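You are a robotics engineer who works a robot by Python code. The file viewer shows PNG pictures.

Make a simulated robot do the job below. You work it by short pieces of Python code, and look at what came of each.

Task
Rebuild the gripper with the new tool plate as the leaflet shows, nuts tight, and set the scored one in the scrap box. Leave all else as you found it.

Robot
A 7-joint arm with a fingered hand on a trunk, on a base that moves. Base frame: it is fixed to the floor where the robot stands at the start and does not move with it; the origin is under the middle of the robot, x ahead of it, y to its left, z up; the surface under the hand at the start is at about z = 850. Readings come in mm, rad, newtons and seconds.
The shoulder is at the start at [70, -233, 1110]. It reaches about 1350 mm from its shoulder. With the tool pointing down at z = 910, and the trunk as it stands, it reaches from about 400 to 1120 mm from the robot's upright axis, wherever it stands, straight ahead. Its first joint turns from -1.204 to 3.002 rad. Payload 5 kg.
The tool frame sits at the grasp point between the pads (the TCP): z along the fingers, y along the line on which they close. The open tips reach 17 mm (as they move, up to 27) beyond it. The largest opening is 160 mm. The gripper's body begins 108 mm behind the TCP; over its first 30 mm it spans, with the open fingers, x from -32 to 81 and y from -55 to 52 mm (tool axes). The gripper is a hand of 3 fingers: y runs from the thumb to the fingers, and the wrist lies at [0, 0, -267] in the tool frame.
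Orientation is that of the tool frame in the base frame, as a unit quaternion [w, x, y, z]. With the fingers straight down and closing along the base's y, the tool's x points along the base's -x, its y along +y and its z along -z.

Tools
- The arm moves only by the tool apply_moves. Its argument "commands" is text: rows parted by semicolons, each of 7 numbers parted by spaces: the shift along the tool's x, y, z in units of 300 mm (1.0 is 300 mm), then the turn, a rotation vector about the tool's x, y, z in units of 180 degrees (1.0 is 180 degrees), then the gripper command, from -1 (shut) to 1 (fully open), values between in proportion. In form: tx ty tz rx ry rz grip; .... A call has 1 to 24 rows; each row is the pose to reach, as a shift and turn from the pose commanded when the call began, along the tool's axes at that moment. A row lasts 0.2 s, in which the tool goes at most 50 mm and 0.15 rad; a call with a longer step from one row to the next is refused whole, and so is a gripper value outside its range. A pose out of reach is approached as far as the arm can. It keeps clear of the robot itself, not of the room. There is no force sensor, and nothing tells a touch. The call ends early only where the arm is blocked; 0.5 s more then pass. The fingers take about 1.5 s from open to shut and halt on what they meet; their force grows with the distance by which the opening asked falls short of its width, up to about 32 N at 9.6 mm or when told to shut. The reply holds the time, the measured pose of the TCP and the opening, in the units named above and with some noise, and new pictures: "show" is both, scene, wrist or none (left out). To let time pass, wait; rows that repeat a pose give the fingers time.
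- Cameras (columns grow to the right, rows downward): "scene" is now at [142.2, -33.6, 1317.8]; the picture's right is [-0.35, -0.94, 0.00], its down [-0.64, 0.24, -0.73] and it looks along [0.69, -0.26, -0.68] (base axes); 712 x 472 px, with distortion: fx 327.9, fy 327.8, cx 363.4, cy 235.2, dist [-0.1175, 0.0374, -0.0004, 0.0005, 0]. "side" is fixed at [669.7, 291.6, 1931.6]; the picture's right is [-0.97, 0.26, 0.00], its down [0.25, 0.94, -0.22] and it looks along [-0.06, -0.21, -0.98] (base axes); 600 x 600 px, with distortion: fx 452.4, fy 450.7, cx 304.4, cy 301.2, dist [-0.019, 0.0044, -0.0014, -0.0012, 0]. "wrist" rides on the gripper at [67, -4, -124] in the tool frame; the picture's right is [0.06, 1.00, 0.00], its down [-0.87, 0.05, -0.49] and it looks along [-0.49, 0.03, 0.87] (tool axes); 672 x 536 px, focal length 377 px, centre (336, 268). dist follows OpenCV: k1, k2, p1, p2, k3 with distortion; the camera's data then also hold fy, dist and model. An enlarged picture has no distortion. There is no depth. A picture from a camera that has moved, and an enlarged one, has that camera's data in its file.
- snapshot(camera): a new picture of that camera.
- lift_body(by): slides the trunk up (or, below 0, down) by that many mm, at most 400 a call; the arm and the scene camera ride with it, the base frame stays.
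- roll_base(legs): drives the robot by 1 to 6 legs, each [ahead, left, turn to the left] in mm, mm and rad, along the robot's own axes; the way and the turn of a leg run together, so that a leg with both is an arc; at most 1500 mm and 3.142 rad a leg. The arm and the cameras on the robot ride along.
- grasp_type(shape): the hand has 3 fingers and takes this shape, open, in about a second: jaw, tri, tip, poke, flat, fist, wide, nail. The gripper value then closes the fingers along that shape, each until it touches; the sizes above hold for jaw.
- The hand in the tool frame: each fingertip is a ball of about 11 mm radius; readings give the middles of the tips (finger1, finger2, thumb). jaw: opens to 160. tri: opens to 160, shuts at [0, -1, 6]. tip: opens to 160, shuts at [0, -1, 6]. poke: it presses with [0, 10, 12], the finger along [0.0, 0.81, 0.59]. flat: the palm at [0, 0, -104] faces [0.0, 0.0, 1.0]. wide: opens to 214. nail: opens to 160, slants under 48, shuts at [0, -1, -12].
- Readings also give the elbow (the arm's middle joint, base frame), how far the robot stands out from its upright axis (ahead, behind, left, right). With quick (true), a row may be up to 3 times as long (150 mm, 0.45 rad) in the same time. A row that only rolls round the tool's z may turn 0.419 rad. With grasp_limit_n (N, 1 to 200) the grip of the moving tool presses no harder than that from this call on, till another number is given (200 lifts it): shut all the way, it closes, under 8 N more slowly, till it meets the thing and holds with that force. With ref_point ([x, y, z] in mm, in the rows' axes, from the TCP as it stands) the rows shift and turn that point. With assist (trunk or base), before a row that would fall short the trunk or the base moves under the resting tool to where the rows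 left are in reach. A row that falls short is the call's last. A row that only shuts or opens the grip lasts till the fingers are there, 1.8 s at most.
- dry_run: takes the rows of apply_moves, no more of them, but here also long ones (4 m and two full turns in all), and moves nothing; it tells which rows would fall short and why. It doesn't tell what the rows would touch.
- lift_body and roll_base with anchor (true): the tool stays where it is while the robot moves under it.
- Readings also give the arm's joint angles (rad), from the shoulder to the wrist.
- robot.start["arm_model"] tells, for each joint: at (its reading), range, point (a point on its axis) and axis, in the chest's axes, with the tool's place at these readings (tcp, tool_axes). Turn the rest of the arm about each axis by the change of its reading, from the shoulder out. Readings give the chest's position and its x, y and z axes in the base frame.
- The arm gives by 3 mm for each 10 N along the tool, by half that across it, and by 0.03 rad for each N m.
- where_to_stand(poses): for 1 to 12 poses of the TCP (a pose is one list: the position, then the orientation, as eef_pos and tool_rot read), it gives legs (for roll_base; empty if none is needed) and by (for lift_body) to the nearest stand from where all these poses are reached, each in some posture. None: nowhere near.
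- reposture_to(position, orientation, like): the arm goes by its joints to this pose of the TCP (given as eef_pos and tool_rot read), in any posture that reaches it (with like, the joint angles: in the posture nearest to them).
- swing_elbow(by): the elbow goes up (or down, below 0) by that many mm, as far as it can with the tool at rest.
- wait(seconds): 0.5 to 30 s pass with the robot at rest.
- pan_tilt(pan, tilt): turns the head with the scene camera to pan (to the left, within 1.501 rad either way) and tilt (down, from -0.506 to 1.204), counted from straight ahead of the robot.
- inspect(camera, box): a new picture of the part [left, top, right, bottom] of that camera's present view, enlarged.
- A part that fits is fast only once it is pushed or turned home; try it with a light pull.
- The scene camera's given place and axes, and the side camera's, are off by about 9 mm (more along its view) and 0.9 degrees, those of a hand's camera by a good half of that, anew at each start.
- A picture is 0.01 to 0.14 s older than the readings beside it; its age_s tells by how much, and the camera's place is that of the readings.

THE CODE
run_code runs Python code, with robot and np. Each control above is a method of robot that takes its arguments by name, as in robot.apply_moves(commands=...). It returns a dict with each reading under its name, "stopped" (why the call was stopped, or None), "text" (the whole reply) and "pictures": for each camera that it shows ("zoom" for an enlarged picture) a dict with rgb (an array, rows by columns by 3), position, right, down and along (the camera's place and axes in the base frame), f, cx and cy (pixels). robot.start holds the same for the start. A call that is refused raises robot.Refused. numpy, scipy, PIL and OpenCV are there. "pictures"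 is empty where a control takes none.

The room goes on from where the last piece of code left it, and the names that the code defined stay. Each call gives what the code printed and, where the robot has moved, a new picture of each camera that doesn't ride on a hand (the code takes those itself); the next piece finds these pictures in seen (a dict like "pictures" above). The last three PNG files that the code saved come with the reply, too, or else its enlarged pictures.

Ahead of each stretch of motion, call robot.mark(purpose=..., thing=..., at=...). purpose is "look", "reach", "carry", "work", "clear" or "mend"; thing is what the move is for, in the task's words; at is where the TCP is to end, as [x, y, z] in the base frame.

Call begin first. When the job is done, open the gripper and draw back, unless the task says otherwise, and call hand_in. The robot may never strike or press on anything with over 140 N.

Request:
begin()

```text
The code runs in /workdir/runs/start0.
time: 0.0
eef_pos: [539.8, 232.7, 1055.0]
tool_rot: [0.0, 0.0, 1.0, 0.001]
finger_gap: 160.1
shape: jaw
fingertips: [[15.0, 90.7, 6.7], [-15.2, 89.9, 7.2], [-0.7, -91.7, 5.4]]
joint angles: [2.155, 0.01, -1.538, 1.799, -1.461, 0.574, 1.831]
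elbow: [538.0, -199.3, 1421.6]
trunk travel left (down, up): [-500.0, 440.0]
robot x, y, heading: [1.1, -3.0, 0.002]
stands out: [636.0, 280.0, 335.0, 306.0]
chest position: [4.8, -1.7, 1108.4]
chest axes: [[1.0, 0.0, -0.0041], [0.0, 1.0, 0.001], [0.0041, -0.001, 1.0]]
head pan, tilt: [-0.358, 0.742]
at 0 s; pictures: scene, side
```

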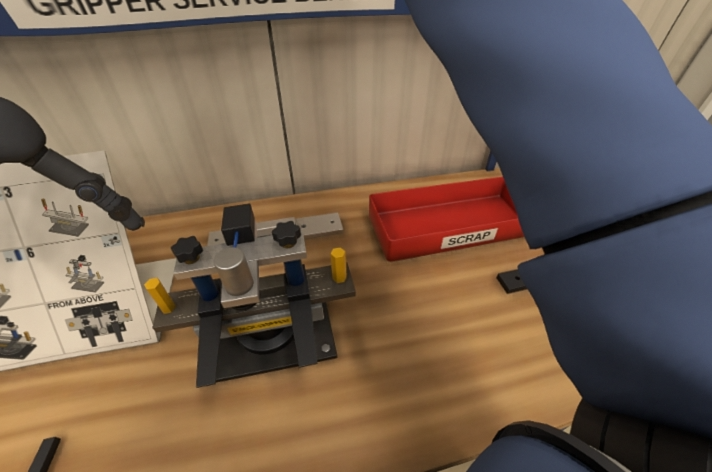

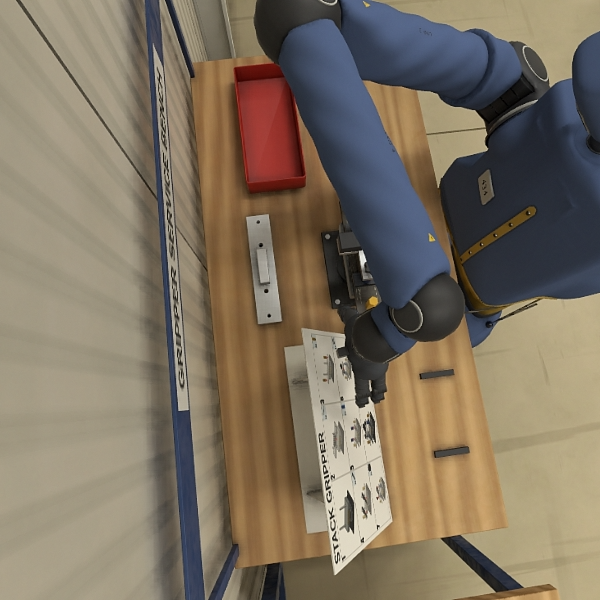

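```python
import cv2, numpy as np
from PIL import Image
print(robot.start.keys())
print(robot.start['arm_model'])
def save(p,name):
    Image.fromarray(p['rgb']).save(name)
r=robot.inspect(camera='side',box=[290,310,410,590]); save(r['pictures']['zoom'],'a.png'); print(r['text'])
print(r['pictures']['zoom']['rgb'].shape)
r=robot.inspect(camera='scene',box=[130,190,370,400]); save(r['pictures']['zoom'],'b.png')
r=robot.snapshot(camera='wrist'); save(r['pictures']['wrist'],'c.png'); print(r['text'])
```

```text
dict_keys(['stopped', 'text', 'time', 'eef_pos', 'tool_rot', 'finger_gap', 'shape', 'fingertips', 'joint angles', 'elbow', 'trunk travel left (down, up)', 'robot x, y, heading', 'stands out', 'chest position', 'chest axes', 'head pan, tilt', 'pictures', 'arm_model'])
{'at': [2.15583, 0.0103, -1.53798, 1.79961, -1.46049, 0.57386, 1.83172], 'range': [[-1.15192, 2.96706], [-0.40143, 2.56563], [-2.56563, 2.56563], [0.03491, 2.51327], [-1.46608, 1.46608], [-2.00713, 2.00713], [-3.00197, 3.00197]], 'point': [[65.4, -144.2, 0.9], [65.4, -232.1, 1.0], [205.5, -233.8, 94.7], [532.0, -200.0, 314.3], [478.4, 222.1, 294.8], [528.4, 235.2, 216.0], [528.8, 235.1, 161.0]], 'axis': [[0.0, -1.0, 0.001], [0.5557, -0.0008, -0.8314], [0.8313, -0.0098, 0.5557], [-0.5557, -0.032, 0.8308], [0.8075, 0.2171, 0.5485], [-0.2579, 0.9662, -0.0028], [0.0071, -0.001, -1.0]], 'slides': [False, False, False, False, False, False, False], 'tcp': [530.3, 234.9, -50.7], 'tool_axes': [[-1.0, 0.0, -0.0071], [0.0, 1.0, -0.001], [0.0071, -0.001, -1.0]]}
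2.11 times; it has an f, cx and cy of its own
(600, 600, 3)
taken
at 0 s; pictures: a.png, b.png, c.png
```

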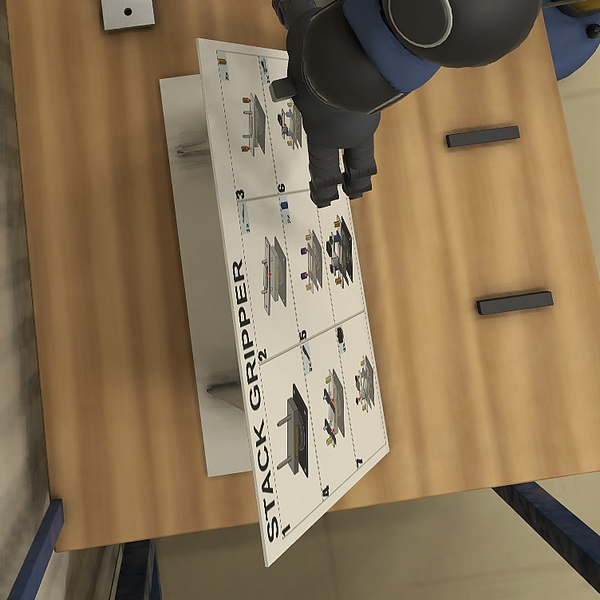

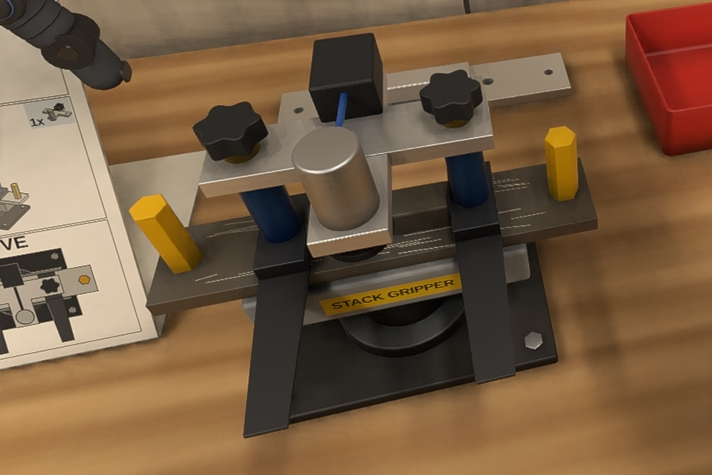

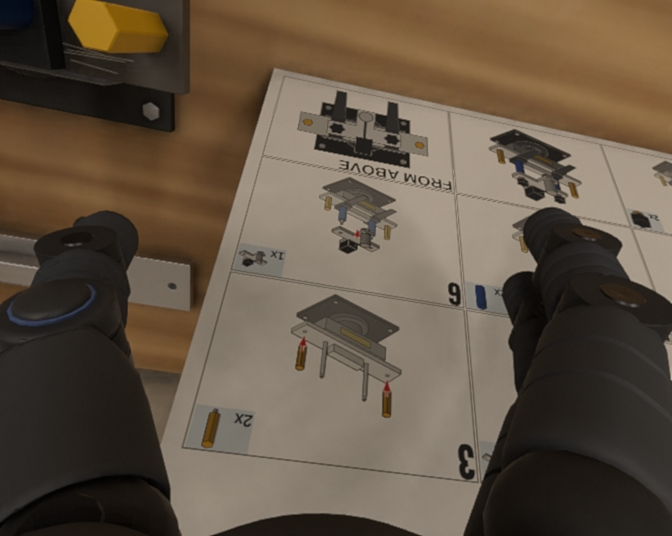

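```python
robot.mark(purpose='look',thing='leaflet',at=[540,233,1055])
r=robot.pan_tilt(pan=0.55,tilt=0.72); print(r['text'])
p=r['pictures']['scene']; print({k:v for k,v in p.items() if k!='rgb'})
```

```text
time: 1.6
eef_pos: [539.6, 232.8, 1055.3]
tool_rot: [0.0, 0.0, 1.0, 0.001]
finger_gap: 160.1
shape: jaw
fingertips: [[15.0, 90.7, 6.7], [-15.2, 89.9, 7.2], [-0.7, -91.7, 5.4]]
joint angles: [2.155, 0.01, -1.538, 1.799, -1.461, 0.574, 1.833]
elbow: [538.0, -203.2, 1420.0]
trunk travel left (down, up): [-500.0, 440.0]
robot x, y, heading: [1.1, -3.0, 0.002]
stands out: [636.0, 280.0, 335.0, 306.0]
chest position: [4.8, -1.6, 1108.4]
chest axes: [[1.0, 0.0, -0.0041], [0.0, 1.0, 0.0009], [0.0041, -0.0009, 1.0]]
head pan, tilt: [0.548, 0.719]
{'position': array([ 135.4,   47.7, 1320. ]), 'right': array([ 0.5212, -0.8534, -0.0029]), 'down': array([-0.5657, -0.3429, -0.7499]), 'along': array([ 0.639 ,  0.3925, -0.6615]), 'f': 327.9, 'cx': 363.4, 'cy': 235.2, 'fy': 327.8, 'dist': array([-0.1175,  0.0374, -0.0004,  0.0005,  0.    ]), 'model': 'radial', 'age_s': 0.047}
at 2 s; pictures: scene, side
```

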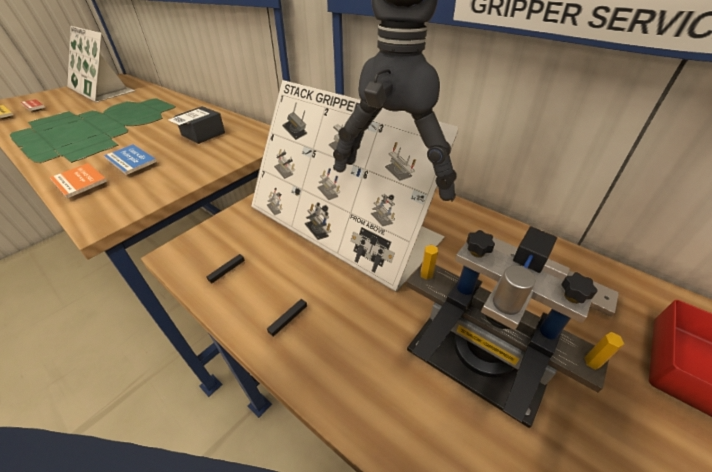

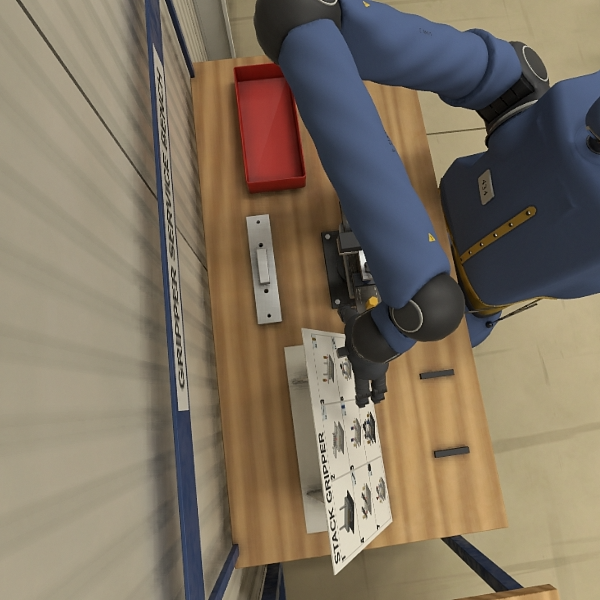

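```python
def zoom(cam,box,name):
    r=robot.inspect(camera=cam,box=[int(b) for b in box]); p=r['pictures']['zoom']; save(p,name); return p
zoom('scene',[240,70,470,300],'a.png')
zoom('scene',[250,95,370,175],'b.png')
zoom('scene',[245,145,365,245],'c.png')
```

```text
at 2 s; pictures: a.png, b.png, c.png
```

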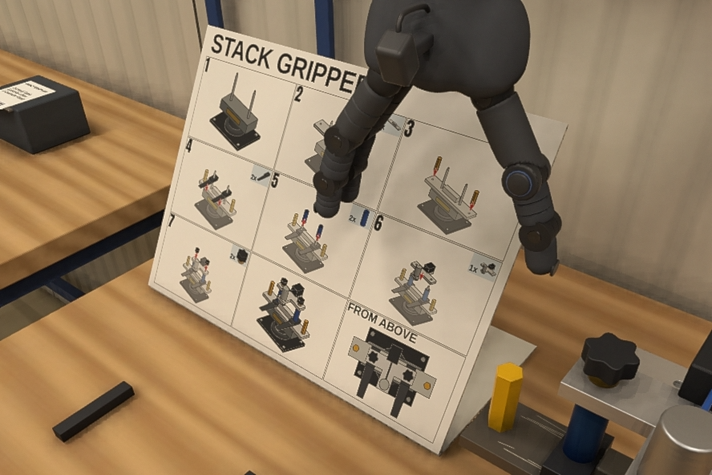

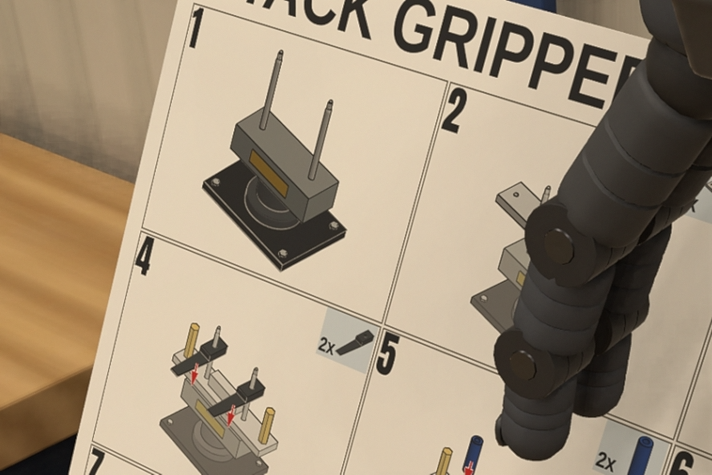

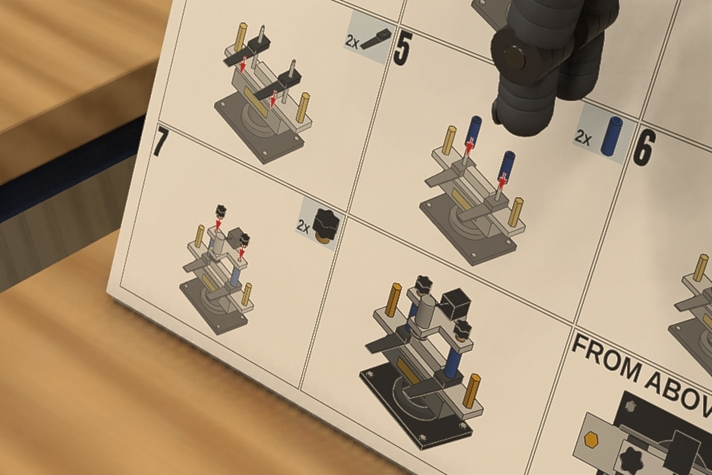

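```python
zoom('scene',[325,185,435,285],'a.png')
p=zoom('wrist',[280,70,460,200],'b.png'); Image.fromarray(p['rgb'][::-1,::-1]).save('b.png')
p=zoom('wrist',[220,160,440,290],'c.png'); Image.fromarray(p['rgb'][::-1,::-1]).save('c.png')
```

```text
at 2 s; pictures: a.png, b.png, c.png
```

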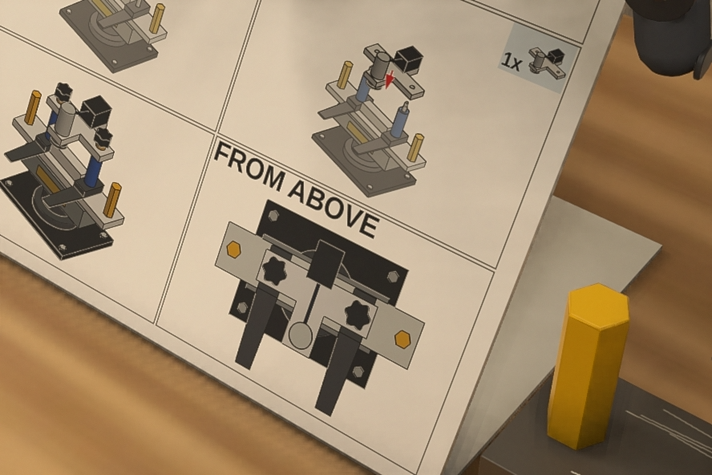

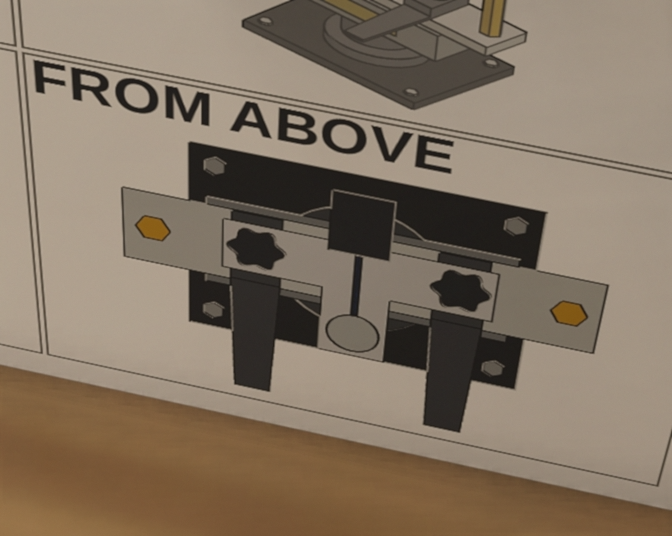

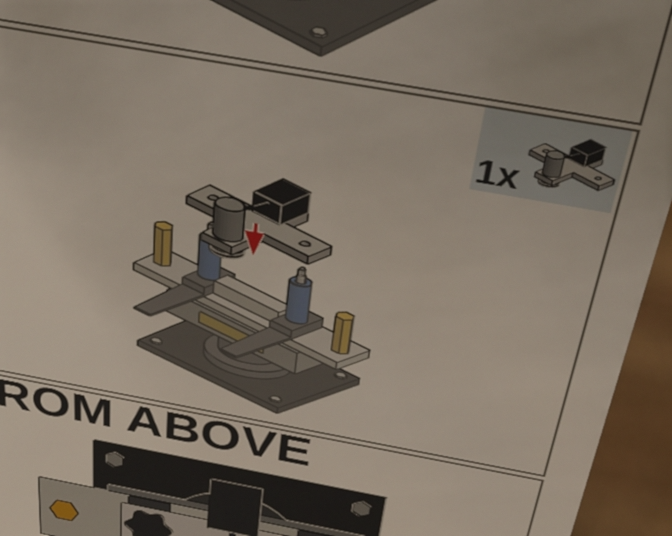

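```python
p=zoom('wrist',[180,280,440,470],'a.png'); Image.fromarray(p['rgb'][::-1,::-1]).save('a.png')
p=zoom('side',[305,385,385,475],'b.png'); Image.fromarray(np.rot90(p['rgb'],-1)).save('b.png')
p=zoom('side',[205,205,325,330],'c.png')
```

```text
at 2 s; pictures: a.png, b.png, c.png
```

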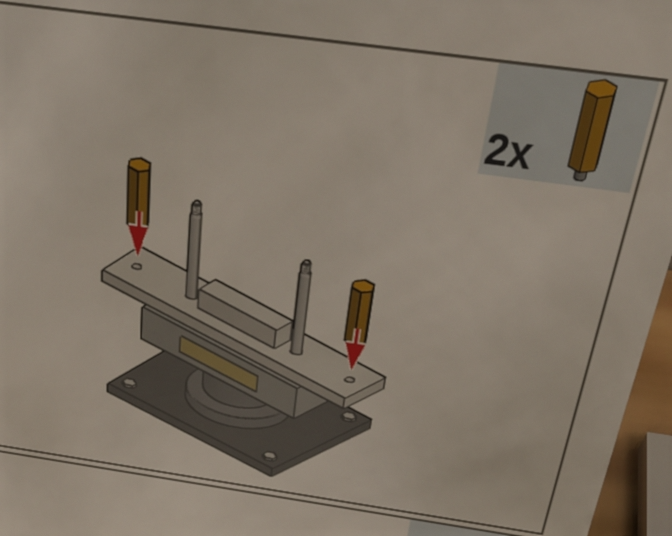

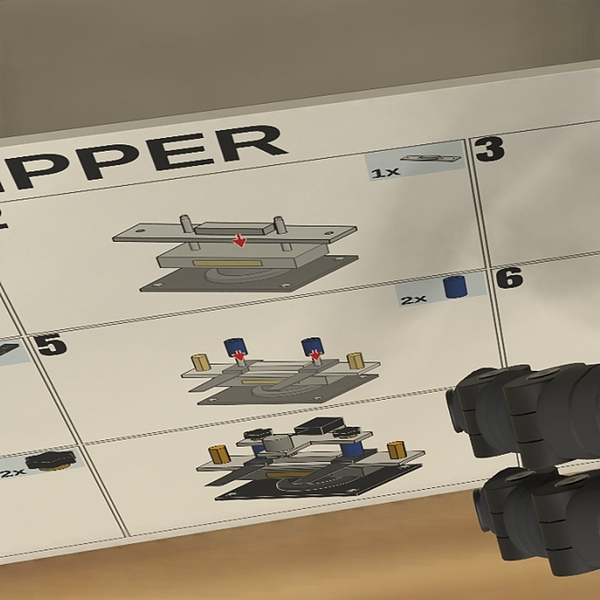

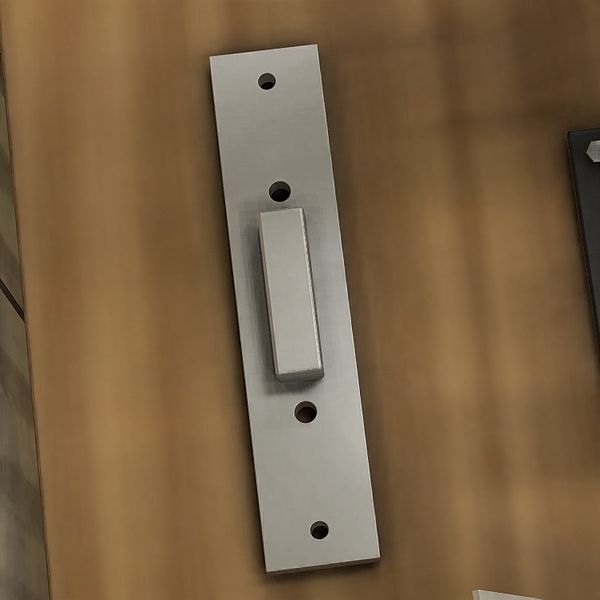

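```python
S1=robot.snapshot(camera='scene')['pictures']['scene']
Z1=zoom('scene',[400,220,640,430],'a.png')
Z1a=zoom('scene',[410,215,530,325],'b.png')
Z1b=zoom('scene',[510,255,630,395],'c.png')
print({k:v for k,v in Z1.items() if k!='rgb'})
```

```text
{'position': array([ 135.4,   47.7, 1320. ]), 'right': array([ 0.5212, -0.8534, -0.0029]), 'down': array([-0.5657, -0.3429, -0.7499]), 'along': array([ 0.639 ,  0.3925, -0.6615]), 'f': 675.8, 'cx': 5.5, 'cy': 33.5, 'age_s': 0.047}
at 2 s; pictures: a.png, b.png, c.png
```

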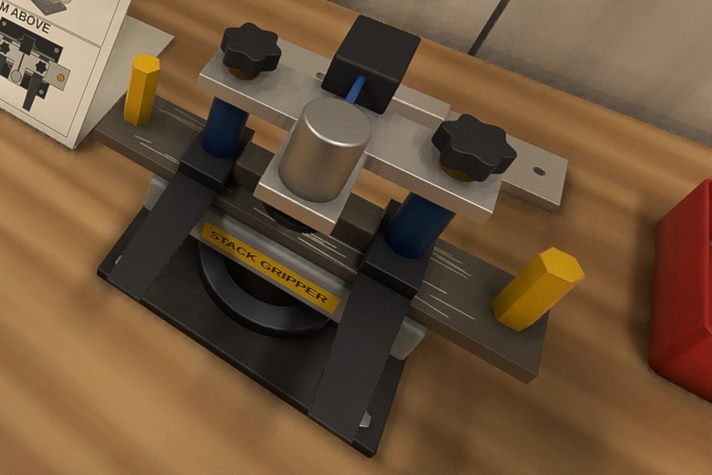

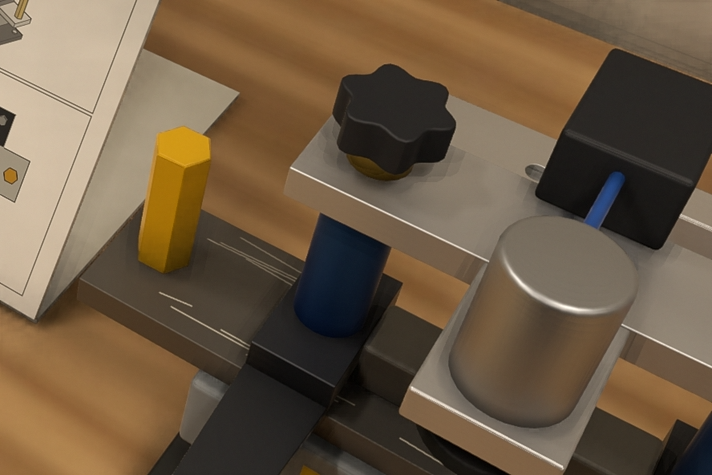

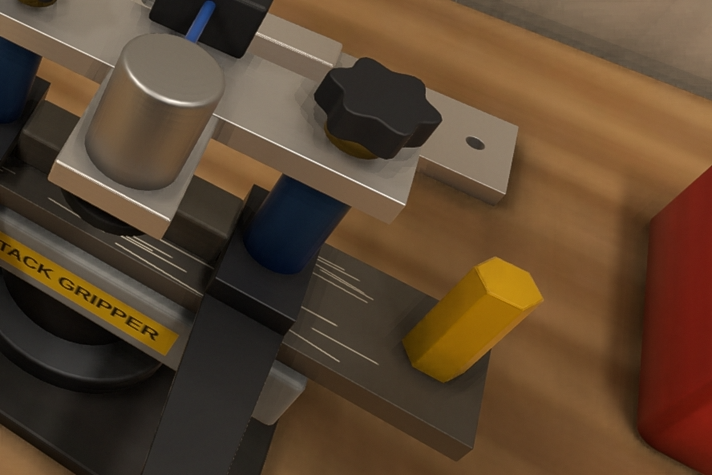

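```python
from scipy.spatial.transform import Rotation as Rot
np.set_printoptions(precision=2,suppress=True,linewidth=160)
def ray(p,u,v):
    f=p['f']; fy=p.get('fy',f)
    x=(u-p['cx'])/f; y=(v-p['cy'])/fy
    if 'dist' in p and p['dist'] is not None:
        K=np.array([[f,0,p['cx']],[0,fy,p['cy']],[0,0,1.]])
        q=cv2.undistortPointsIter(np.array([[[u,v]]],float),K,np.array(p['dist'],float),None,None,(cv2.TERM_CRITERIA_COUNT|cv2.TERM_CRITERIA_EPS,50,1e-9)).ravel()
        x,y=q
    d=np.array(p['right'])*x+np.array(p['down'])*y+np.array(p['along'])
    return np.array(p['position'],float),d/np.linalg.norm(d)
def onz(p,u,v,z):
    o,d=ray(p,u,v); return o+d*(z-o[2])/d[2]
def proj(p,X):
    X=np.atleast_2d(np.array(X,float))-np.array(p['position'])
    z=X@p['along']; x=X@p['right']/z; y=X@p['down']/z
    if 'dist' in p and p['dist'] is not None:
        k1,k2,p1,p2,k3=p['dist']; r2=x*x+y*y; g=1+k1*r2+k2*r2**2+k3*r2**3
        x,y=x*g+2*p1*x*y+p2*(r2+2*x*x), y*g+p1*(r2+2*y*y)+2*p2*x*y
    return np.stack([p['cx']+p['f']*x,p['cy']+p.get('fy',p['f'])*y],1).squeeze()
def tri(obs):
    A=np.zeros((3,3));b=np.zeros(3);rs=[]
    for p,u,v in obs:
        o,d=ray(p,u,v);M=np.eye(3)-np.outer(d,d);A+=M;b+=M@o;rs.append((o,M))
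    X=np.linalg.solve(A,b); return X,[round(float(np.linalg.norm(M@(X-o))),1) for o,M in rs]
S0=robot.start['pictures']['scene']; D0=robot.start['pictures']['side']
print(robot.start['pictures'].keys())
print('black thing',onz(S0,510,282,860))
for n,(u,v) in dict(bar1a=(420,376),bar1b=(454,372),bar2a=(434,454),bar2b=(469,450),plA=(246,216),plB=(269,214),plC=(282,321),plD=(258,324),box1=(234,67),box2=(250,192),box3=(305,186),t1=(192,63),t2=(238,567),t3=(508,527),t4=(416,92)).items():
    print(n,onz(D0,u,v,850))
for n,a,b in [('nutL',(186,246),(481,240)),('nutR',(287,231),(580,285)),('pinL',(152,284),(432,248)),('pinR',(338,251),(615,338)),('cyl',(229,257),(519,276))]:
    print(n,tri([(S0,*a),(S1,*b)]))
W0=robot.snapshot(camera='wrist')['pictures']['wrist']; print({k:v for k,v in W0.items() if k!='rgb'})
zoom('side',[310,190,450,330],'a.png')
zoom('side',[220,40,440,260],'b.png')
zoom('wrist',[0,0,220,176],'c.png')
```

```text
dict_keys(['scene', 'wrist', 'side'])
black thing [ 394.96 -413.05  860.  ]
bar1a [389.69 305.11 850.  ]
bar1b [308.53 317.41 850.  ]
bar2a [413.71 482.51 850.  ]
bar2b [333.15 495.49 850.  ]
plA [ 692.88 -197.36  850.  ]
plB [ 634.72 -187.42  850.  ]
plC [672.17  91.47 850.  ]
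plD [730.16  83.56 850.  ]
box1 [ 621.68 -639.74  850.  ]
box2 [ 667.34 -259.69  850.  ]
box3 [ 525.3  -239.11  850.  ]
t1 [ 731.88 -683.14  850.  ]
t2 [900.99 596.24 850.  ]
t3 [303.44 674.89 850.  ]
t4 [ 157.12 -432.7   850.  ]
nutL (array([ 501.89,   81.9 , 1021.39]), [1.9, 1.9])
nutR (array([ 491.14,  -51.77, 1015.65]), [1.3, 1.3])
pinL (array([505.8 , 149.46, 967.56]), [0.1, 0.1])
pinR (array([ 481.31, -119.67,  961.15]), [1.7, 1.7])
cyl (array([ 437.05,   22.97, 1043.52]), [1.8, 1.8])
{'position': array([ 472.3,  227.9, 1178.4]), 'right': array([-0.06,  1.  ,  0.  ]), 'down': array([0.87, 0.05, 0.49]), 'along': array([ 0.49,  0.03, -0.87]), 'f': 376.7, 'cx': 336.0, 'cy': 268.0, 'age_s': 0.054}
at 2 s; pictures: a.png, b.png, c.png
```

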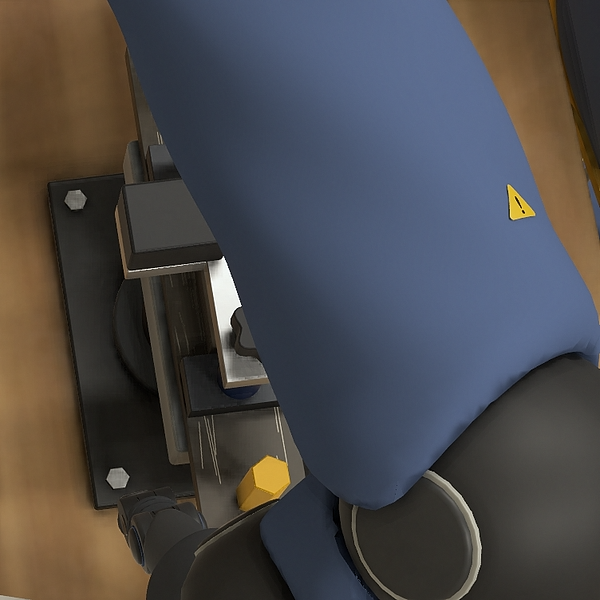

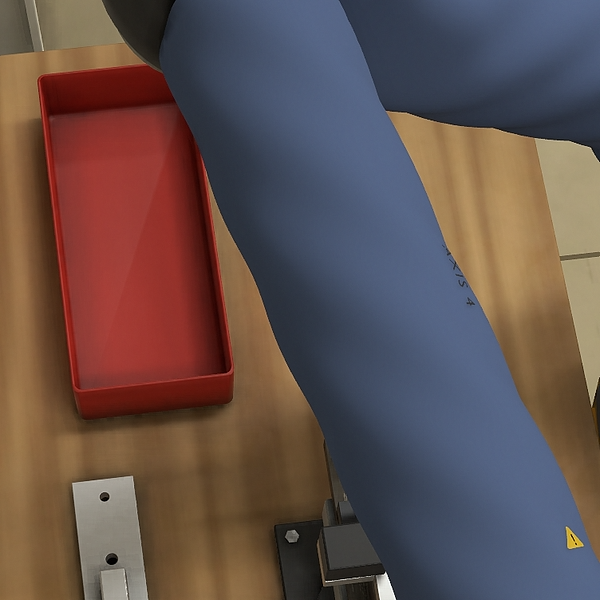

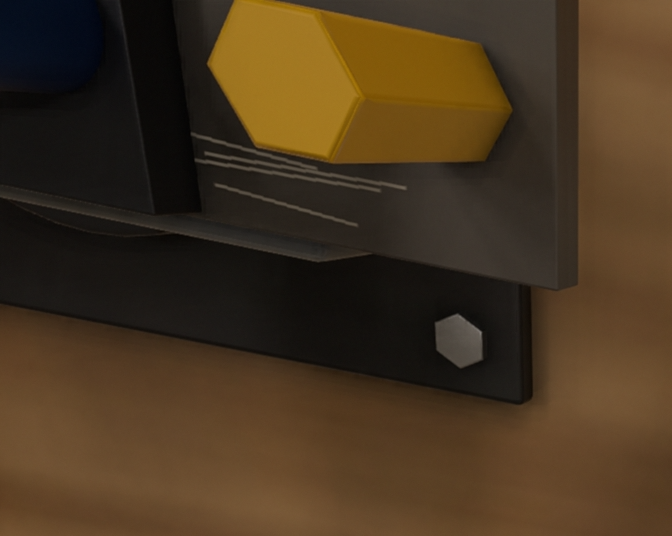

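```python
print('leaf TL',tri([(S1,284,81),(D0,335,574)]))
print('leaf TR',tri([(S1,458,126),(D0,301.5,328),(S0,104,151)]))
print('leaf BL',tri([(S1,252,207),(D0,392,521)]))
print('leaf BR',tri([(S1,396,290),(W0,276,69),(S0,159,341)]))
print('pinL top',tri([(S1,432,248),(W0,93,26),(S0,152,284),(D0,373,301.5)]))
print('pinL top',tri([(S1,432,248),(W0,93,26)]),tri([(S1,432,248),(D0,373,301.5)]),tri([(W0,93,26),(D0,373,301.5)]))
print('new plate hole L', tri([(W0,172,286),(D0,269.5,315.5)]))
print('new plate hole R', tri([(S1,607.5,297.5),(D0,258.5,222),(S0,332,222)]))
print('bar1', tri([(S1,303,301),(D0,420,376)]),tri([(S1,270,331),(D0,454,372)]))
print('bar2', tri([(S1,241,257),(D0,434,454)]),tri([(S1,209,278),(D0,469,450)]))
print('bolt', tri([(W0,150.5,112),(D0,337.3,301.5)]))
B1=zoom('scene',[190,235,330,345],'a.png')
B2=zoom('side',[390,350,500,470],'b.png')
```

```text
leaf TL (array([ 688.04,  581.5 , 1110.79]), [8.3, 8.3])
leaf TR (array([ 638.07,  170.13, 1114.34]), [8.8, 8.1, 0.7])
leaf BL (array([541.6 , 602.35, 850.29]), [10.8, 10.8])
leaf BR (array([483.  , 186.56, 863.35]), [6.3, 1.7, 4.7])
pinL top (array([ 471.19,  133.12, 1001.6 ]), [6.6, 3.6, 1.2, 6.6])
pinL top (array([ 466.65,  136.72, 1006.71]), [2.3, 2.3]) (array([ 473.92,  134.42, 1000.28]), [6.1, 6.1]) (array([469.96, 124.5 , 984.98]), [3.0, 3.0])
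new plate hole L (array([698.29,  66.52, 834.26]), [0.7, 0.7])
new plate hole R (array([ 665.84, -158.75,  862.14]), [7.4, 8.4, 1.1])
bar1 (array([384.67, 313.36, 855.99]), [10.5, 10.5]) (array([306.01, 322.68, 857.74]), [7.3, 7.3])
bar2 (array([405.63, 490.67, 853.86]), [12.1, 12.1]) (array([328.66, 499.97, 858.61]), [8.9, 8.9])
bolt (array([525.1 ,  73.92, 830.07]), [2.2, 2.2])
at 2 s; pictures: a.png, b.png
```

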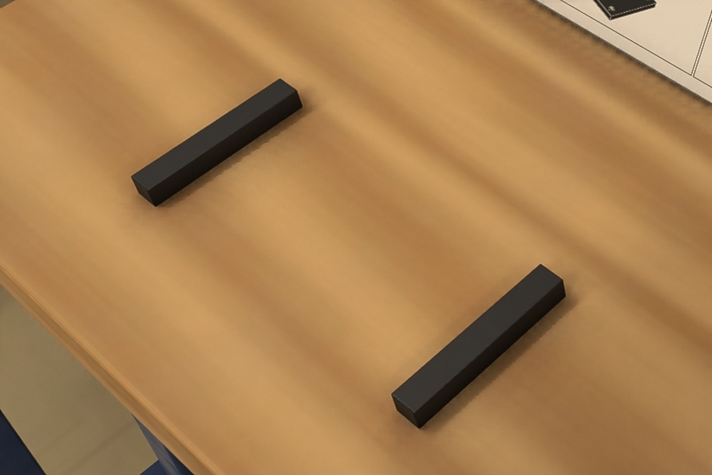

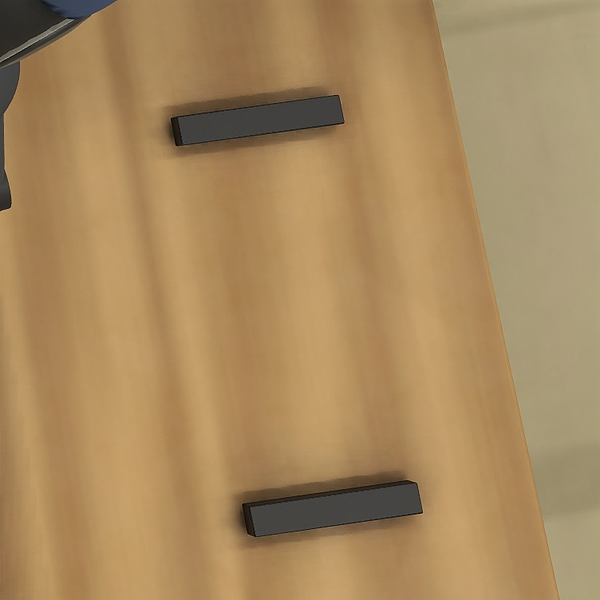

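```python
R0=np.diag([-1.,1,-1])
def Rpsi(deg): return Rot.from_euler('z',deg,degrees=True).as_matrix()@R0
def q2R(q): return Rot.from_quat([q[1],q[2],q[3],q[0]]).as_matrix()
def R2q(R):
    q=Rot.from_matrix(R).as_quat(); return [float(q[3]),float(q[0]),float(q[1]),float(q[2])]
def psi_of(R): return float(np.degrees(np.arctan2(-R[0,1],R[1,1])))
class St: pass
C=St(); C.P=np.array([539.7,232.8,1055.1]); C.R=Rpsi(0); C.gap=160.; C.psi=0.; C.last=None
def rowtxt(P,R,gap,P0,Rr):
    t=Rr.T@(np.array(P)-P0)/300; r=Rot.from_matrix(Rr.T@R).as_rotvec()/np.pi
    return ' '.join('%.6f'%x for x in [*t,*r,max(-1,min(1,gap/80-1))])
def dry(poses):
    return robot.dry_run(commands='; '.join(rowtxt(P,Rpsi(s),80,C.P,C.R) for P,s in poses))['text']
print(dry([([470,133,1130],84),([470,133,985],84)]))
print(dry([([470,133,1130],84),([445,-135,1130],84),([445,-135,985],84),([390,-420,900],84)]))
print(dry([([460,67,1130],-40),([460,67,1045],-40),([460,67,1045],80),([460,67,1045],170)]))
print(dry([([460,67,1130],84),([360,400,1000],84),([360,400,900],84)]))
print(dry([([460,67,1130],84),([680,-50,1000],84),([680,-50,880],84)]))
print(dry([([460,67,1130],84),([330,-200,1000],84),([330,-200,870],84)]))
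print(dry([([460,67,1130],84),([330,200,1000],84),([330,200,870],84)]))
```

```text
every row is in reach
fingertips at the last pose, as now bent (base frame): [[377.0, 129.0, 978.0], [380.0, 158.0, 978.0], [560.0, 124.0, 980.0]]
would fall short: row 4 (row 4: joint 3, 4 at its end (1 is at the shoulder); short by 292.0 mm and 0.017 rad; the last pose is in reach with the trunk moved by -150.0 mm; with assist the robot looks for a place from which the rows are in reach)
fingertips at the last pose, as now bent (base frame): [[297.0, -424.0, 893.0], [300.0, -395.0, 893.0], [480.0, -429.0, 895.0]]
every row is in reach
fingertips at the last pose, as now bent (base frame): [[457.0, -23.0, 1038.0], [428.0, -18.0, 1038.0], [474.0, 159.0, 1040.0]]
every row is in reach
fingertips at the last pose, as now bent (base frame): [[267.0, 396.0, 893.0], [270.0, 425.0, 893.0], [450.0, 391.0, 895.0]]
every row is in reach
fingertips at the last pose, as now bent (base frame): [[587.0, -54.0, 873.0], [590.0, -25.0, 873.0], [770.0, -59.0, 875.0]]
would fall short: row 2, 3 (row 2: joint 4 at its end (1 is at the shoulder); short by 137.0 mm and 0.0 rad; the last pose is in reach with the trunk moved by -300.0 mm; with assist the robot looks for a place from which the rows are in reach)
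fingertips at the last pose, as now bent (base frame): [[237.0, -204.0, 863.0], [240.0, -175.0, 863.0], [420.0, -209.0, 865.0]]
every row is in reach
fingertips at the last pose, as now bent (base frame): [[237.0, 196.0, 863.0], [240.0, 225.0, 863.0], [420.0, 191.0, 865.0]]
at 2 s; pictures: scene, side
```

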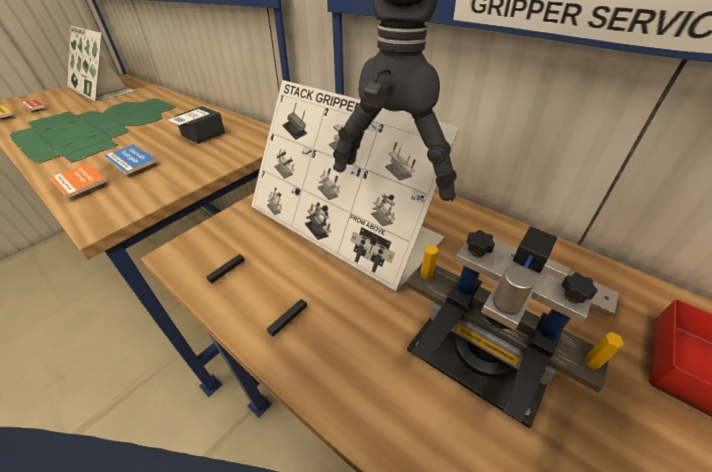

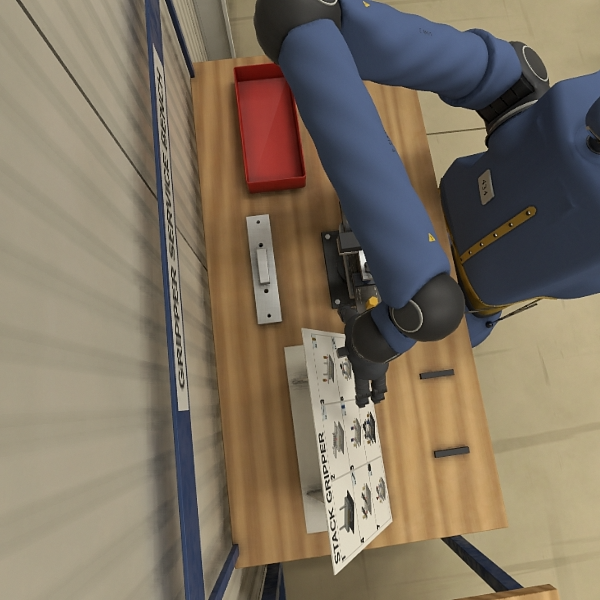

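```python
robot.mark(purpose='look',thing='gripper and scrap box',at=[540,233,1055])
r=robot.pan_tilt(pan=-0.25,tilt=0.85); S2=r['pictures']['scene']
print(proj(S2,[395,-413,860]))
u,v=proj(S2,[395,-413,860])
Z2r=zoom('scene',[u-70,v-55,u+70,v+45],'a.png')
u,v=proj(S2,[455,0,960])
Z2=zoom('scene',[u-140,v-100,u+140,v+100],'b.png')
```

```text
[541.32 254.58]
at 3 s; pictures: scene, side, a.png, b.png
```

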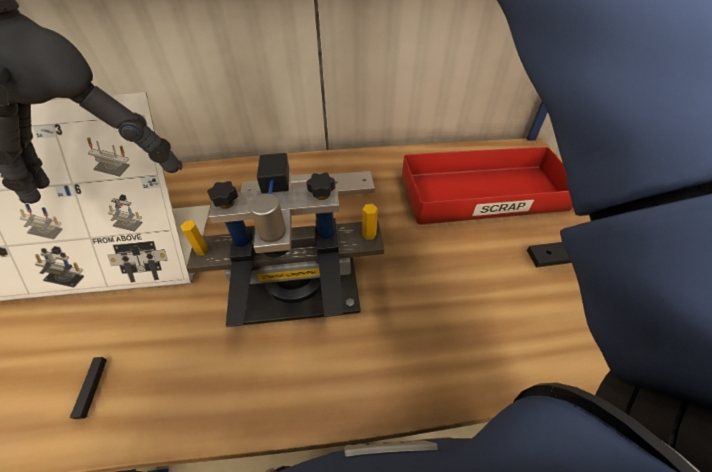

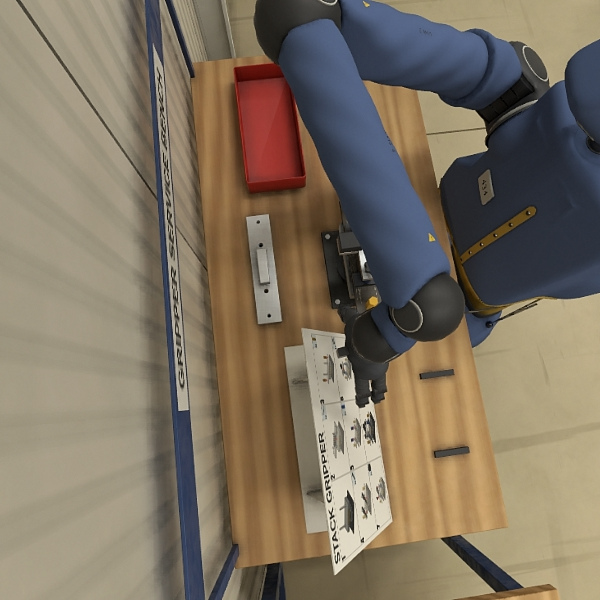

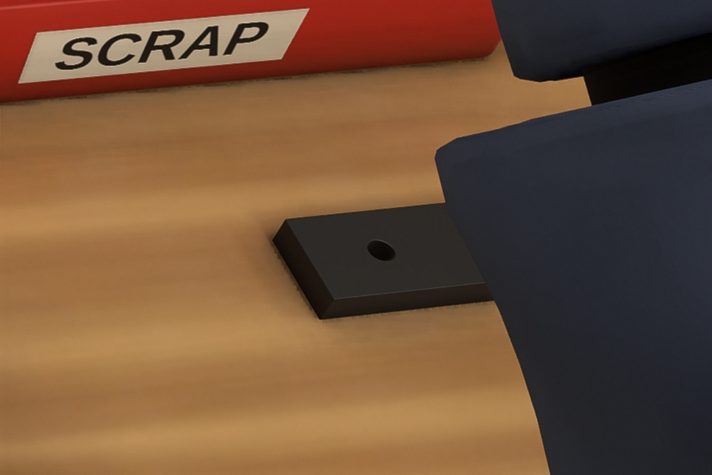

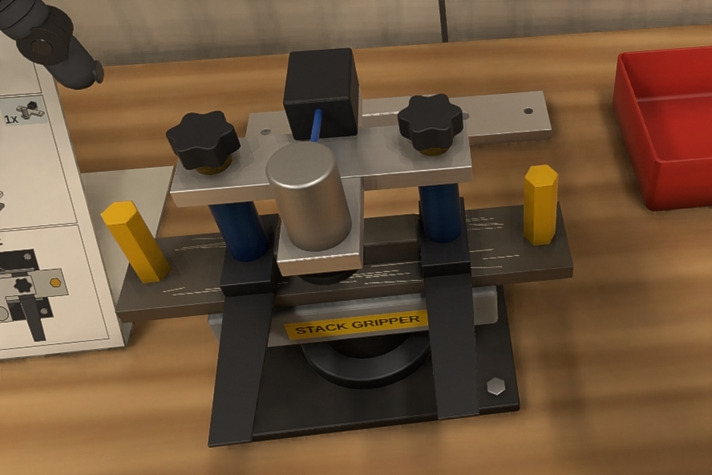

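```python
print('rack hole',onz(Z2r,381,250,860),[onz(Z2r,*q,860) for q in [(288,219),(334,298),(492,283)]])
print('box',[onz(S2,*q,850) for q in [(418,222),(572,208)]])
poses=[([470,133,985],84),([445,-100,985],84),([390,-430,905],84),([382,-500,905],84),([390,-430,1000],84),([680,-50,880],84),([600,-420,890],84),([320,-220,865],84),([330,200,865],84),([450,-40,1045],-60),([450,-40,1045],180),([450,-40,1200],84)]
r=robot.where_to_stand(poses=[list(map(float,P))+R2q(Rpsi(s)) for P,s in poses]); print(r['text'])
AM=robot.start['arm_model']
def fk(q,chest=np.array([4.8,-1.7,1108.4])):
    R=np.eye(3);t=np.zeros(3);pts=[]
    for i in range(7):
        a=np.array(AM['axis'][i]);a=a/np.linalg.norm(a);p=np.array(AM['point'][i])
        pts.append(R@p+t+chest)
        Ri=Rot.from_rotvec(a*(q[i]-AM['at'][i])).as_matrix()
        t=t+R@(p-Ri@p);R=R@Ri
    return R@np.array(AM['tcp'])+t+chest,R@np.array(AM['tool_axes']).T,pts
from scipy.optimize import least_squares
lo=np.array(AM['range'])[:,0];hi=np.array(AM['range'])[:,1]
def ik(P,s,chest,q0):
    def f(q):
        p,R,_=fk(q,chest)
        m=np.minimum(q-lo,hi-q)
        return np.r_[(p-P),300*Rot.from_matrix(R.T@Rpsi(s)).as_rotvec(),0.5*(q-q0),5*np.maximum(0,0.4-m)]
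    o=least_squares(f,np.clip(q0,lo+1e-3,hi-1e-3),bounds=(lo,hi));return o.x,np.linalg.norm(o.fun[:6])
q0=np.array(AM['at']);q0[6]=0
for ch in [(5,0,1108),(5,0,960),(-100,0,1108),(-100,0,1010),(-150,0,1108),(-150,80,1108)]:
    print(ch)
    for P,s in poses:
        q,e=ik(np.array(P),s,np.array(ch,float),q0); print('  ',P,s,q,round(e,1),round(float(np.minimum(q-lo,hi-q).min()),2),fk(q,np.array(ch,float))[2][3].round())
```

```text
rack hole [ 396.04 -429.77  860.  ] [array([ 418.61, -403.68,  860.  ]), array([ 380.27, -398.36,  860.  ]), array([ 371.74, -460.99,  860.  ])]
box [array([ 532.04, -229.85,  850.  ]), array([ 491.34, -561.7 ,  850.  ])]
legs: [[-150.0, -75.0, 0.0]]
by: 0.0
(5, 0, 1108)
   [470, 133, 985] 84 [ 2.31  0.16 -1.76  2.17 -1.08  0.56  0.62] 0.0 0.34 [ 489. -285. 1482.]
   [445, -100, 985] 84 [ 2.46  0.59 -1.93  2.48 -1.08  0.57  0.44] 0.0 0.03 [ 385. -516. 1480.]
   [390, -430, 905] 84 [ 2.83  1.24 -2.57  2.51 -1.47  0.43 -0.36] 31.3 0.0 [ 163. -756. 1294.]
   [382, -500, 905] 84 [ 2.77  1.2  -2.57  2.51 -1.47  0.36 -0.35] 84.8 0.0 [ 179. -748. 1306.]
   [390, -430, 1000] 84 [ 2.97  1.11 -2.53  2.51 -1.47  0.6  -0.33] 39.0 0.0 [ 146. -726. 1369.]
   [680, -50, 880] 84 [ 2.19  0.39 -2.13  1.98 -1.07  0.41  0.07] 0.0 0.39 [ 513. -417. 1403.]
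   [600, -420, 890] 84 [ 2.42  1.06 -2.34  2.14 -1.37  0.32 -0.5 ] 0.0 0.1 [ 287. -709. 1316.]
   [320, -220, 865] 84 [ 2.58  0.56 -2.57  2.51 -0.76  0.52  0.17] 118.5 0.0 [ 356. -513. 1505.]
   [330, 200, 865] 84 [ 2.12 -0.11 -1.66  2.3  -1.08  0.31  1.  ] 0.0 0.22 [ 543. -133. 1399.]
   [450, -40, 1045] -60 [ 2.48  0.5  -1.81  2.37 -1.11  0.69  2.99] 0.1 0.01 [ 391. -470. 1506.]
   [450, -40, 1045] 180 [ 2.5   0.5  -1.84  2.37 -1.08  0.7  -1.2 ] 0.0 0.14 [ 383. -468. 1514.]
   [450, -40, 1200] 84 [ 2.72  0.5  -1.84  2.17 -1.19  0.99  0.27] 0.0 0.25 [ 287. -467. 1573.]
(5, 0, 960)
   [470, 133, 985] 84 [ 2.54  0.2  -1.75  2.04 -1.08  0.85  0.51] 0.0 0.39 [ 389. -307. 1419.]
   [445, -100, 985] 84 [ 2.67  0.61 -1.88  2.32 -1.17  0.89  0.29] 0.0 0.19 [ 295. -525. 1386.]
   [390, -430, 905] 84 [ 2.97  1.04 -2.48  2.46 -1.47  0.7  -0.34] 60.1 0.0 [ 152. -704. 1258.]
   [382, -500, 905] 84 [ 2.97  1.01 -2.57  2.43 -1.47  0.63 -0.39] 111.3 0.0 [ 155. -696. 1268.]
   [390, -430, 1000] 84 [ 2.97  0.93 -2.41  2.35 -1.47  0.83 -0.37] 104.7 0.0 [ 158. -668. 1306.]
   [680, -50, 880] 84 [ 2.43  0.36 -2.16  1.92 -1.08  0.67  0.02] 0.0 0.39 [ 434. -403. 1355.]
   [600, -420, 890] 84 [ 2.67  0.96 -2.39  2.06 -1.47  0.56 -0.59] 0.0 0.0 [ 250. -678. 1254.]
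   [320, -220, 865] 84 [ 2.97  0.67 -2.43  2.51 -0.88  0.9   0.17] 85.9 0.0 [ 176. -561. 1406.]
   [330, 200, 865] 84 [ 2.33  0.01 -1.51  2.23 -1.08  0.61  0.95] 0.0 0.28 [ 475. -199. 1351.]
   [450, -40, 1045] -60 [ 2.69  0.5  -1.82  2.18 -1.21  0.98  2.79] 0.0 0.21 [ 299. -470. 1417.]
   [450, -40, 1045] 180 [ 2.71  0.5  -1.84  2.19 -1.18  0.98 -1.39] 0.0 0.26 [ 291. -468. 1422.]
   [450, -40, 1200] 84 [ 2.97  0.37 -2.02  1.9  -1.37  1.25 -0.13] 0.1 0.0 [ 178. -403. 1487.]
(-100, 0, 1108)
   [470, 133, 985] 84 [ 2.3   0.15 -1.9   1.98 -1.07  0.59  0.39] 0.0 0.39 [ 388. -280. 1477.]
   [445, -100, 985] 84 [ 2.44  0.54 -2.08  2.27 -1.08  0.56  0.21] 0.0 0.24 [ 298. -492. 1481.]
   [390, -430, 905] 84 [ 2.62  1.21 -2.41  2.36 -1.47  0.35 -0.44] 0.0 0.0 [ 101. -748. 1289.]
   [382, -500, 905] 84 [ 2.72  1.23 -2.57  2.29 -1.47  0.32 -0.57] 32.4 0.0 [  78. -755. 1285.]
   [390, -430, 1000] 84 [ 2.87  1.1  -2.52  2.31 -1.47  0.54 -0.49] 0.1 0.0 [  69. -722. 1366.]
   [680, -50, 880] 84 [ 2.14  0.32 -2.18  1.72 -1.09  0.48 -0.12] 0.0 0.38 [ 432. -379. 1387.]
   [600, -420, 890] 84 [ 2.31  0.92 -2.33  1.9  -1.31  0.36 -0.6 ] 0.0 0.16 [ 252. -661. 1335.]
   [320, -220, 865] 84 [ 2.59  0.58 -2.57  2.51 -0.78  0.36  0.15] 39.3 0.0 [ 243. -523. 1503.]
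   [330, 200, 865] 84 [ 2.12 -0.03 -1.77  2.16 -1.08  0.34  0.75] 0.0 0.36 [ 446. -180. 1397.]
   [450, -40, 1045] -60 [ 2.47  0.45 -1.99  2.17 -1.11  0.67  2.76] 0.0 0.25 [ 298. -444. 1510.]
   [450, -40, 1045] 180 [ 2.5   0.44 -2.02  2.17 -1.08  0.68 -1.43] 0.0 0.34 [ 291. -440. 1518.]
   [450, -40, 1200] 84 [ 2.72  0.4  -2.05  1.99 -1.16  0.96  0.06] 0.0 0.25 [ 198. -420. 1586.]
(-100, 0, 1010)
   [470, 133, 985] 84 [ 2.46  0.15 -1.91  1.91 -1.08  0.77  0.33] 0.0 0.39 [ 328. -283. 1439.]
   [445, -100, 985] 84 [ 2.6   0.53 -2.09  2.19 -1.11  0.75  0.14] 0.0 0.33 [ 236. -486. 1434.]
   [390, -430, 905] 84 [ 2.87  1.09 -2.53  2.31 -1.47  0.54 -0.49] 0.1 0.0 [  67. -721. 1271.]
   [382, -500, 905] 84 [ 2.87  1.11 -2.57  2.26 -1.47  0.49 -0.55] 55.1 0.0 [  67. -727. 1260.]
   [390, -430, 1000] 84 [ 2.97  0.95 -2.55  2.2  -1.47  0.71 -0.56] 19.6 0.0 [  55. -675. 1347.]
   [680, -50, 880] 84 [ 2.28  0.3  -2.2   1.68 -1.11  0.63 -0.15] 0.0 0.36 [ 392. -367. 1353.]
   [600, -420, 890] 84 [ 2.47  0.85 -2.38  1.85 -1.36  0.5  -0.65] 0.0 0.11 [ 227. -639. 1299.]
   [320, -220, 865] 84 [ 2.85  0.59 -2.57  2.51 -0.77  0.59  0.15] 25.5 0.0 [ 133. -526. 1461.]
   [330, 200, 865] 84 [ 2.27  0.03 -1.7   2.13 -1.07  0.53  0.72] 0.0 0.39 [ 399. -209. 1369.]
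   [450, -40, 1045] -60 [ 2.63  0.43 -2.02  2.07 -1.14  0.86  2.66] 0.0 0.33 [ 235. -434. 1462.]
   [450, -40, 1045] 180 [ 2.64  0.42 -2.03  2.07 -1.12  0.86 -1.53] 0.0 0.33 [ 231. -432. 1465.]
   [450, -40, 1200] 84 [ 2.87  0.31 -2.17  1.83 -1.21  1.15 -0.13] 0.0 0.1 [ 129. -373. 1531.]
(-150, 0, 1108)
   [470, 133, 985] 84 [ 2.3   0.13 -1.96  1.88 -1.07  0.61  0.29] 0.0 0.39 [ 343. -271. 1473.]
   [445, -100, 985] 84 [ 2.43  0.51 -2.13  2.16 -1.08  0.56  0.12] 0.0 0.35 [ 260. -476. 1481.]
   [390, -430, 905] 84 [ 2.51  1.15 -2.36  2.25 -1.44  0.34 -0.48] 0.0 0.03 [  86. -733. 1301.]
   [382, -500, 905] 84 [ 2.7   1.21 -2.57  2.19 -1.47  0.32 -0.65] 1.3 0.0 [  35. -751. 1291.]
   [390, -430, 1000] 84 [ 2.73  1.06 -2.44  2.2  -1.47  0.51 -0.53] 0.0 0.0 [  59. -710. 1369.]
   [680, -50, 880] 84 [ 2.11  0.28 -2.2   1.57 -1.1   0.52 -0.21] 0.0 0.36 [ 396. -356. 1375.]
   [600, -420, 890] 84 [ 2.26  0.85 -2.32  1.77 -1.29  0.39 -0.66] 0.0 0.18 [ 235. -634. 1339.]
   [320, -220, 865] 84 [ 2.39  0.76 -2.26  2.51 -1.08  0.28  0.15] 2.3 0.0 [ 224. -599. 1405.]
   [330, 200, 865] 84 [ 2.12 -0.01 -1.83  2.08 -1.07  0.36  0.64] 0.0 0.39 [ 398. -192. 1396.]
   [450, -40, 1045] -60 [ 2.47  0.41 -2.06  2.07 -1.09  0.68  2.66] 0.0 0.34 [ 256. -426. 1513.]
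   [450, -40, 1045] 180 [ 2.48  0.4  -2.08  2.07 -1.07  0.68 -1.52] 0.0 0.39 [ 252. -422. 1518.]
   [450, -40, 1200] 84 [ 2.7   0.35 -2.13  1.89 -1.15  0.96 -0.02] 0.0 0.27 [ 161. -393. 1589.]
(-150, 80, 1108)
   [470, 133, 985] 84 [ 2.33  0.26 -2.    1.98 -1.07  0.59  0.24] 0.0 0.39 [ 326. -263. 1477.]
   [445, -100, 985] 84 [ 2.48  0.63 -2.21  2.19 -1.13  0.55 -0.02] 0.0 0.32 [ 223. -459. 1467.]
   [390, -430, 905] 84 [ 2.69  1.21 -2.57  2.16 -1.47  0.32 -0.68] 3.0 0.0 [  38. -671. 1290.]
   [382, -500, 905] 84 [ 2.64  1.26 -2.57  2.05 -1.47  0.27 -0.8 ] 51.7 0.0 [  35. -680. 1265.]
   [390, -430, 1000] 84 [ 2.8   1.1  -2.57  2.12 -1.47  0.46 -0.67] 31.1 0.0 [  35. -644. 1355.]
   [680, -50, 880] 84 [ 2.12  0.39 -2.22  1.61 -1.13  0.49 -0.3 ] 0.0 0.34 [ 378. -338. 1371.]
   [600, -420, 890] 84 [ 2.27  0.93 -2.34  1.69 -1.34  0.37 -0.82] 0.0 0.12 [ 207. -585. 1320.]
   [320, -220, 865] 84 [ 2.41  0.98 -2.27  2.51 -1.24  0.28 -0.05] 0.0 0.01 [ 160. -601. 1345.]
   [330, 200, 865] 84 [ 2.13  0.13 -1.85  2.21 -1.08  0.33  0.61] 0.0 0.31 [ 396. -190. 1399.]
   [450, -40, 1045] -60 [ 2.54  0.52 -2.18  2.12 -1.09  0.67  2.55] 0.0 0.37 [ 216. -402. 1514.]
   [450, -40, 1045] 180 [ 2.55  0.51 -2.18  2.12 -1.09  0.68 -1.64] 0.0 0.38 [ 215. -401. 1515.]
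   [450, -40, 1200] 84 [ 2.74  0.45 -2.21  1.93 -1.21  0.95 -0.15] 0.0 0.23 [ 136. -368. 1580.]
at 3 s; pictures: scene, side
```

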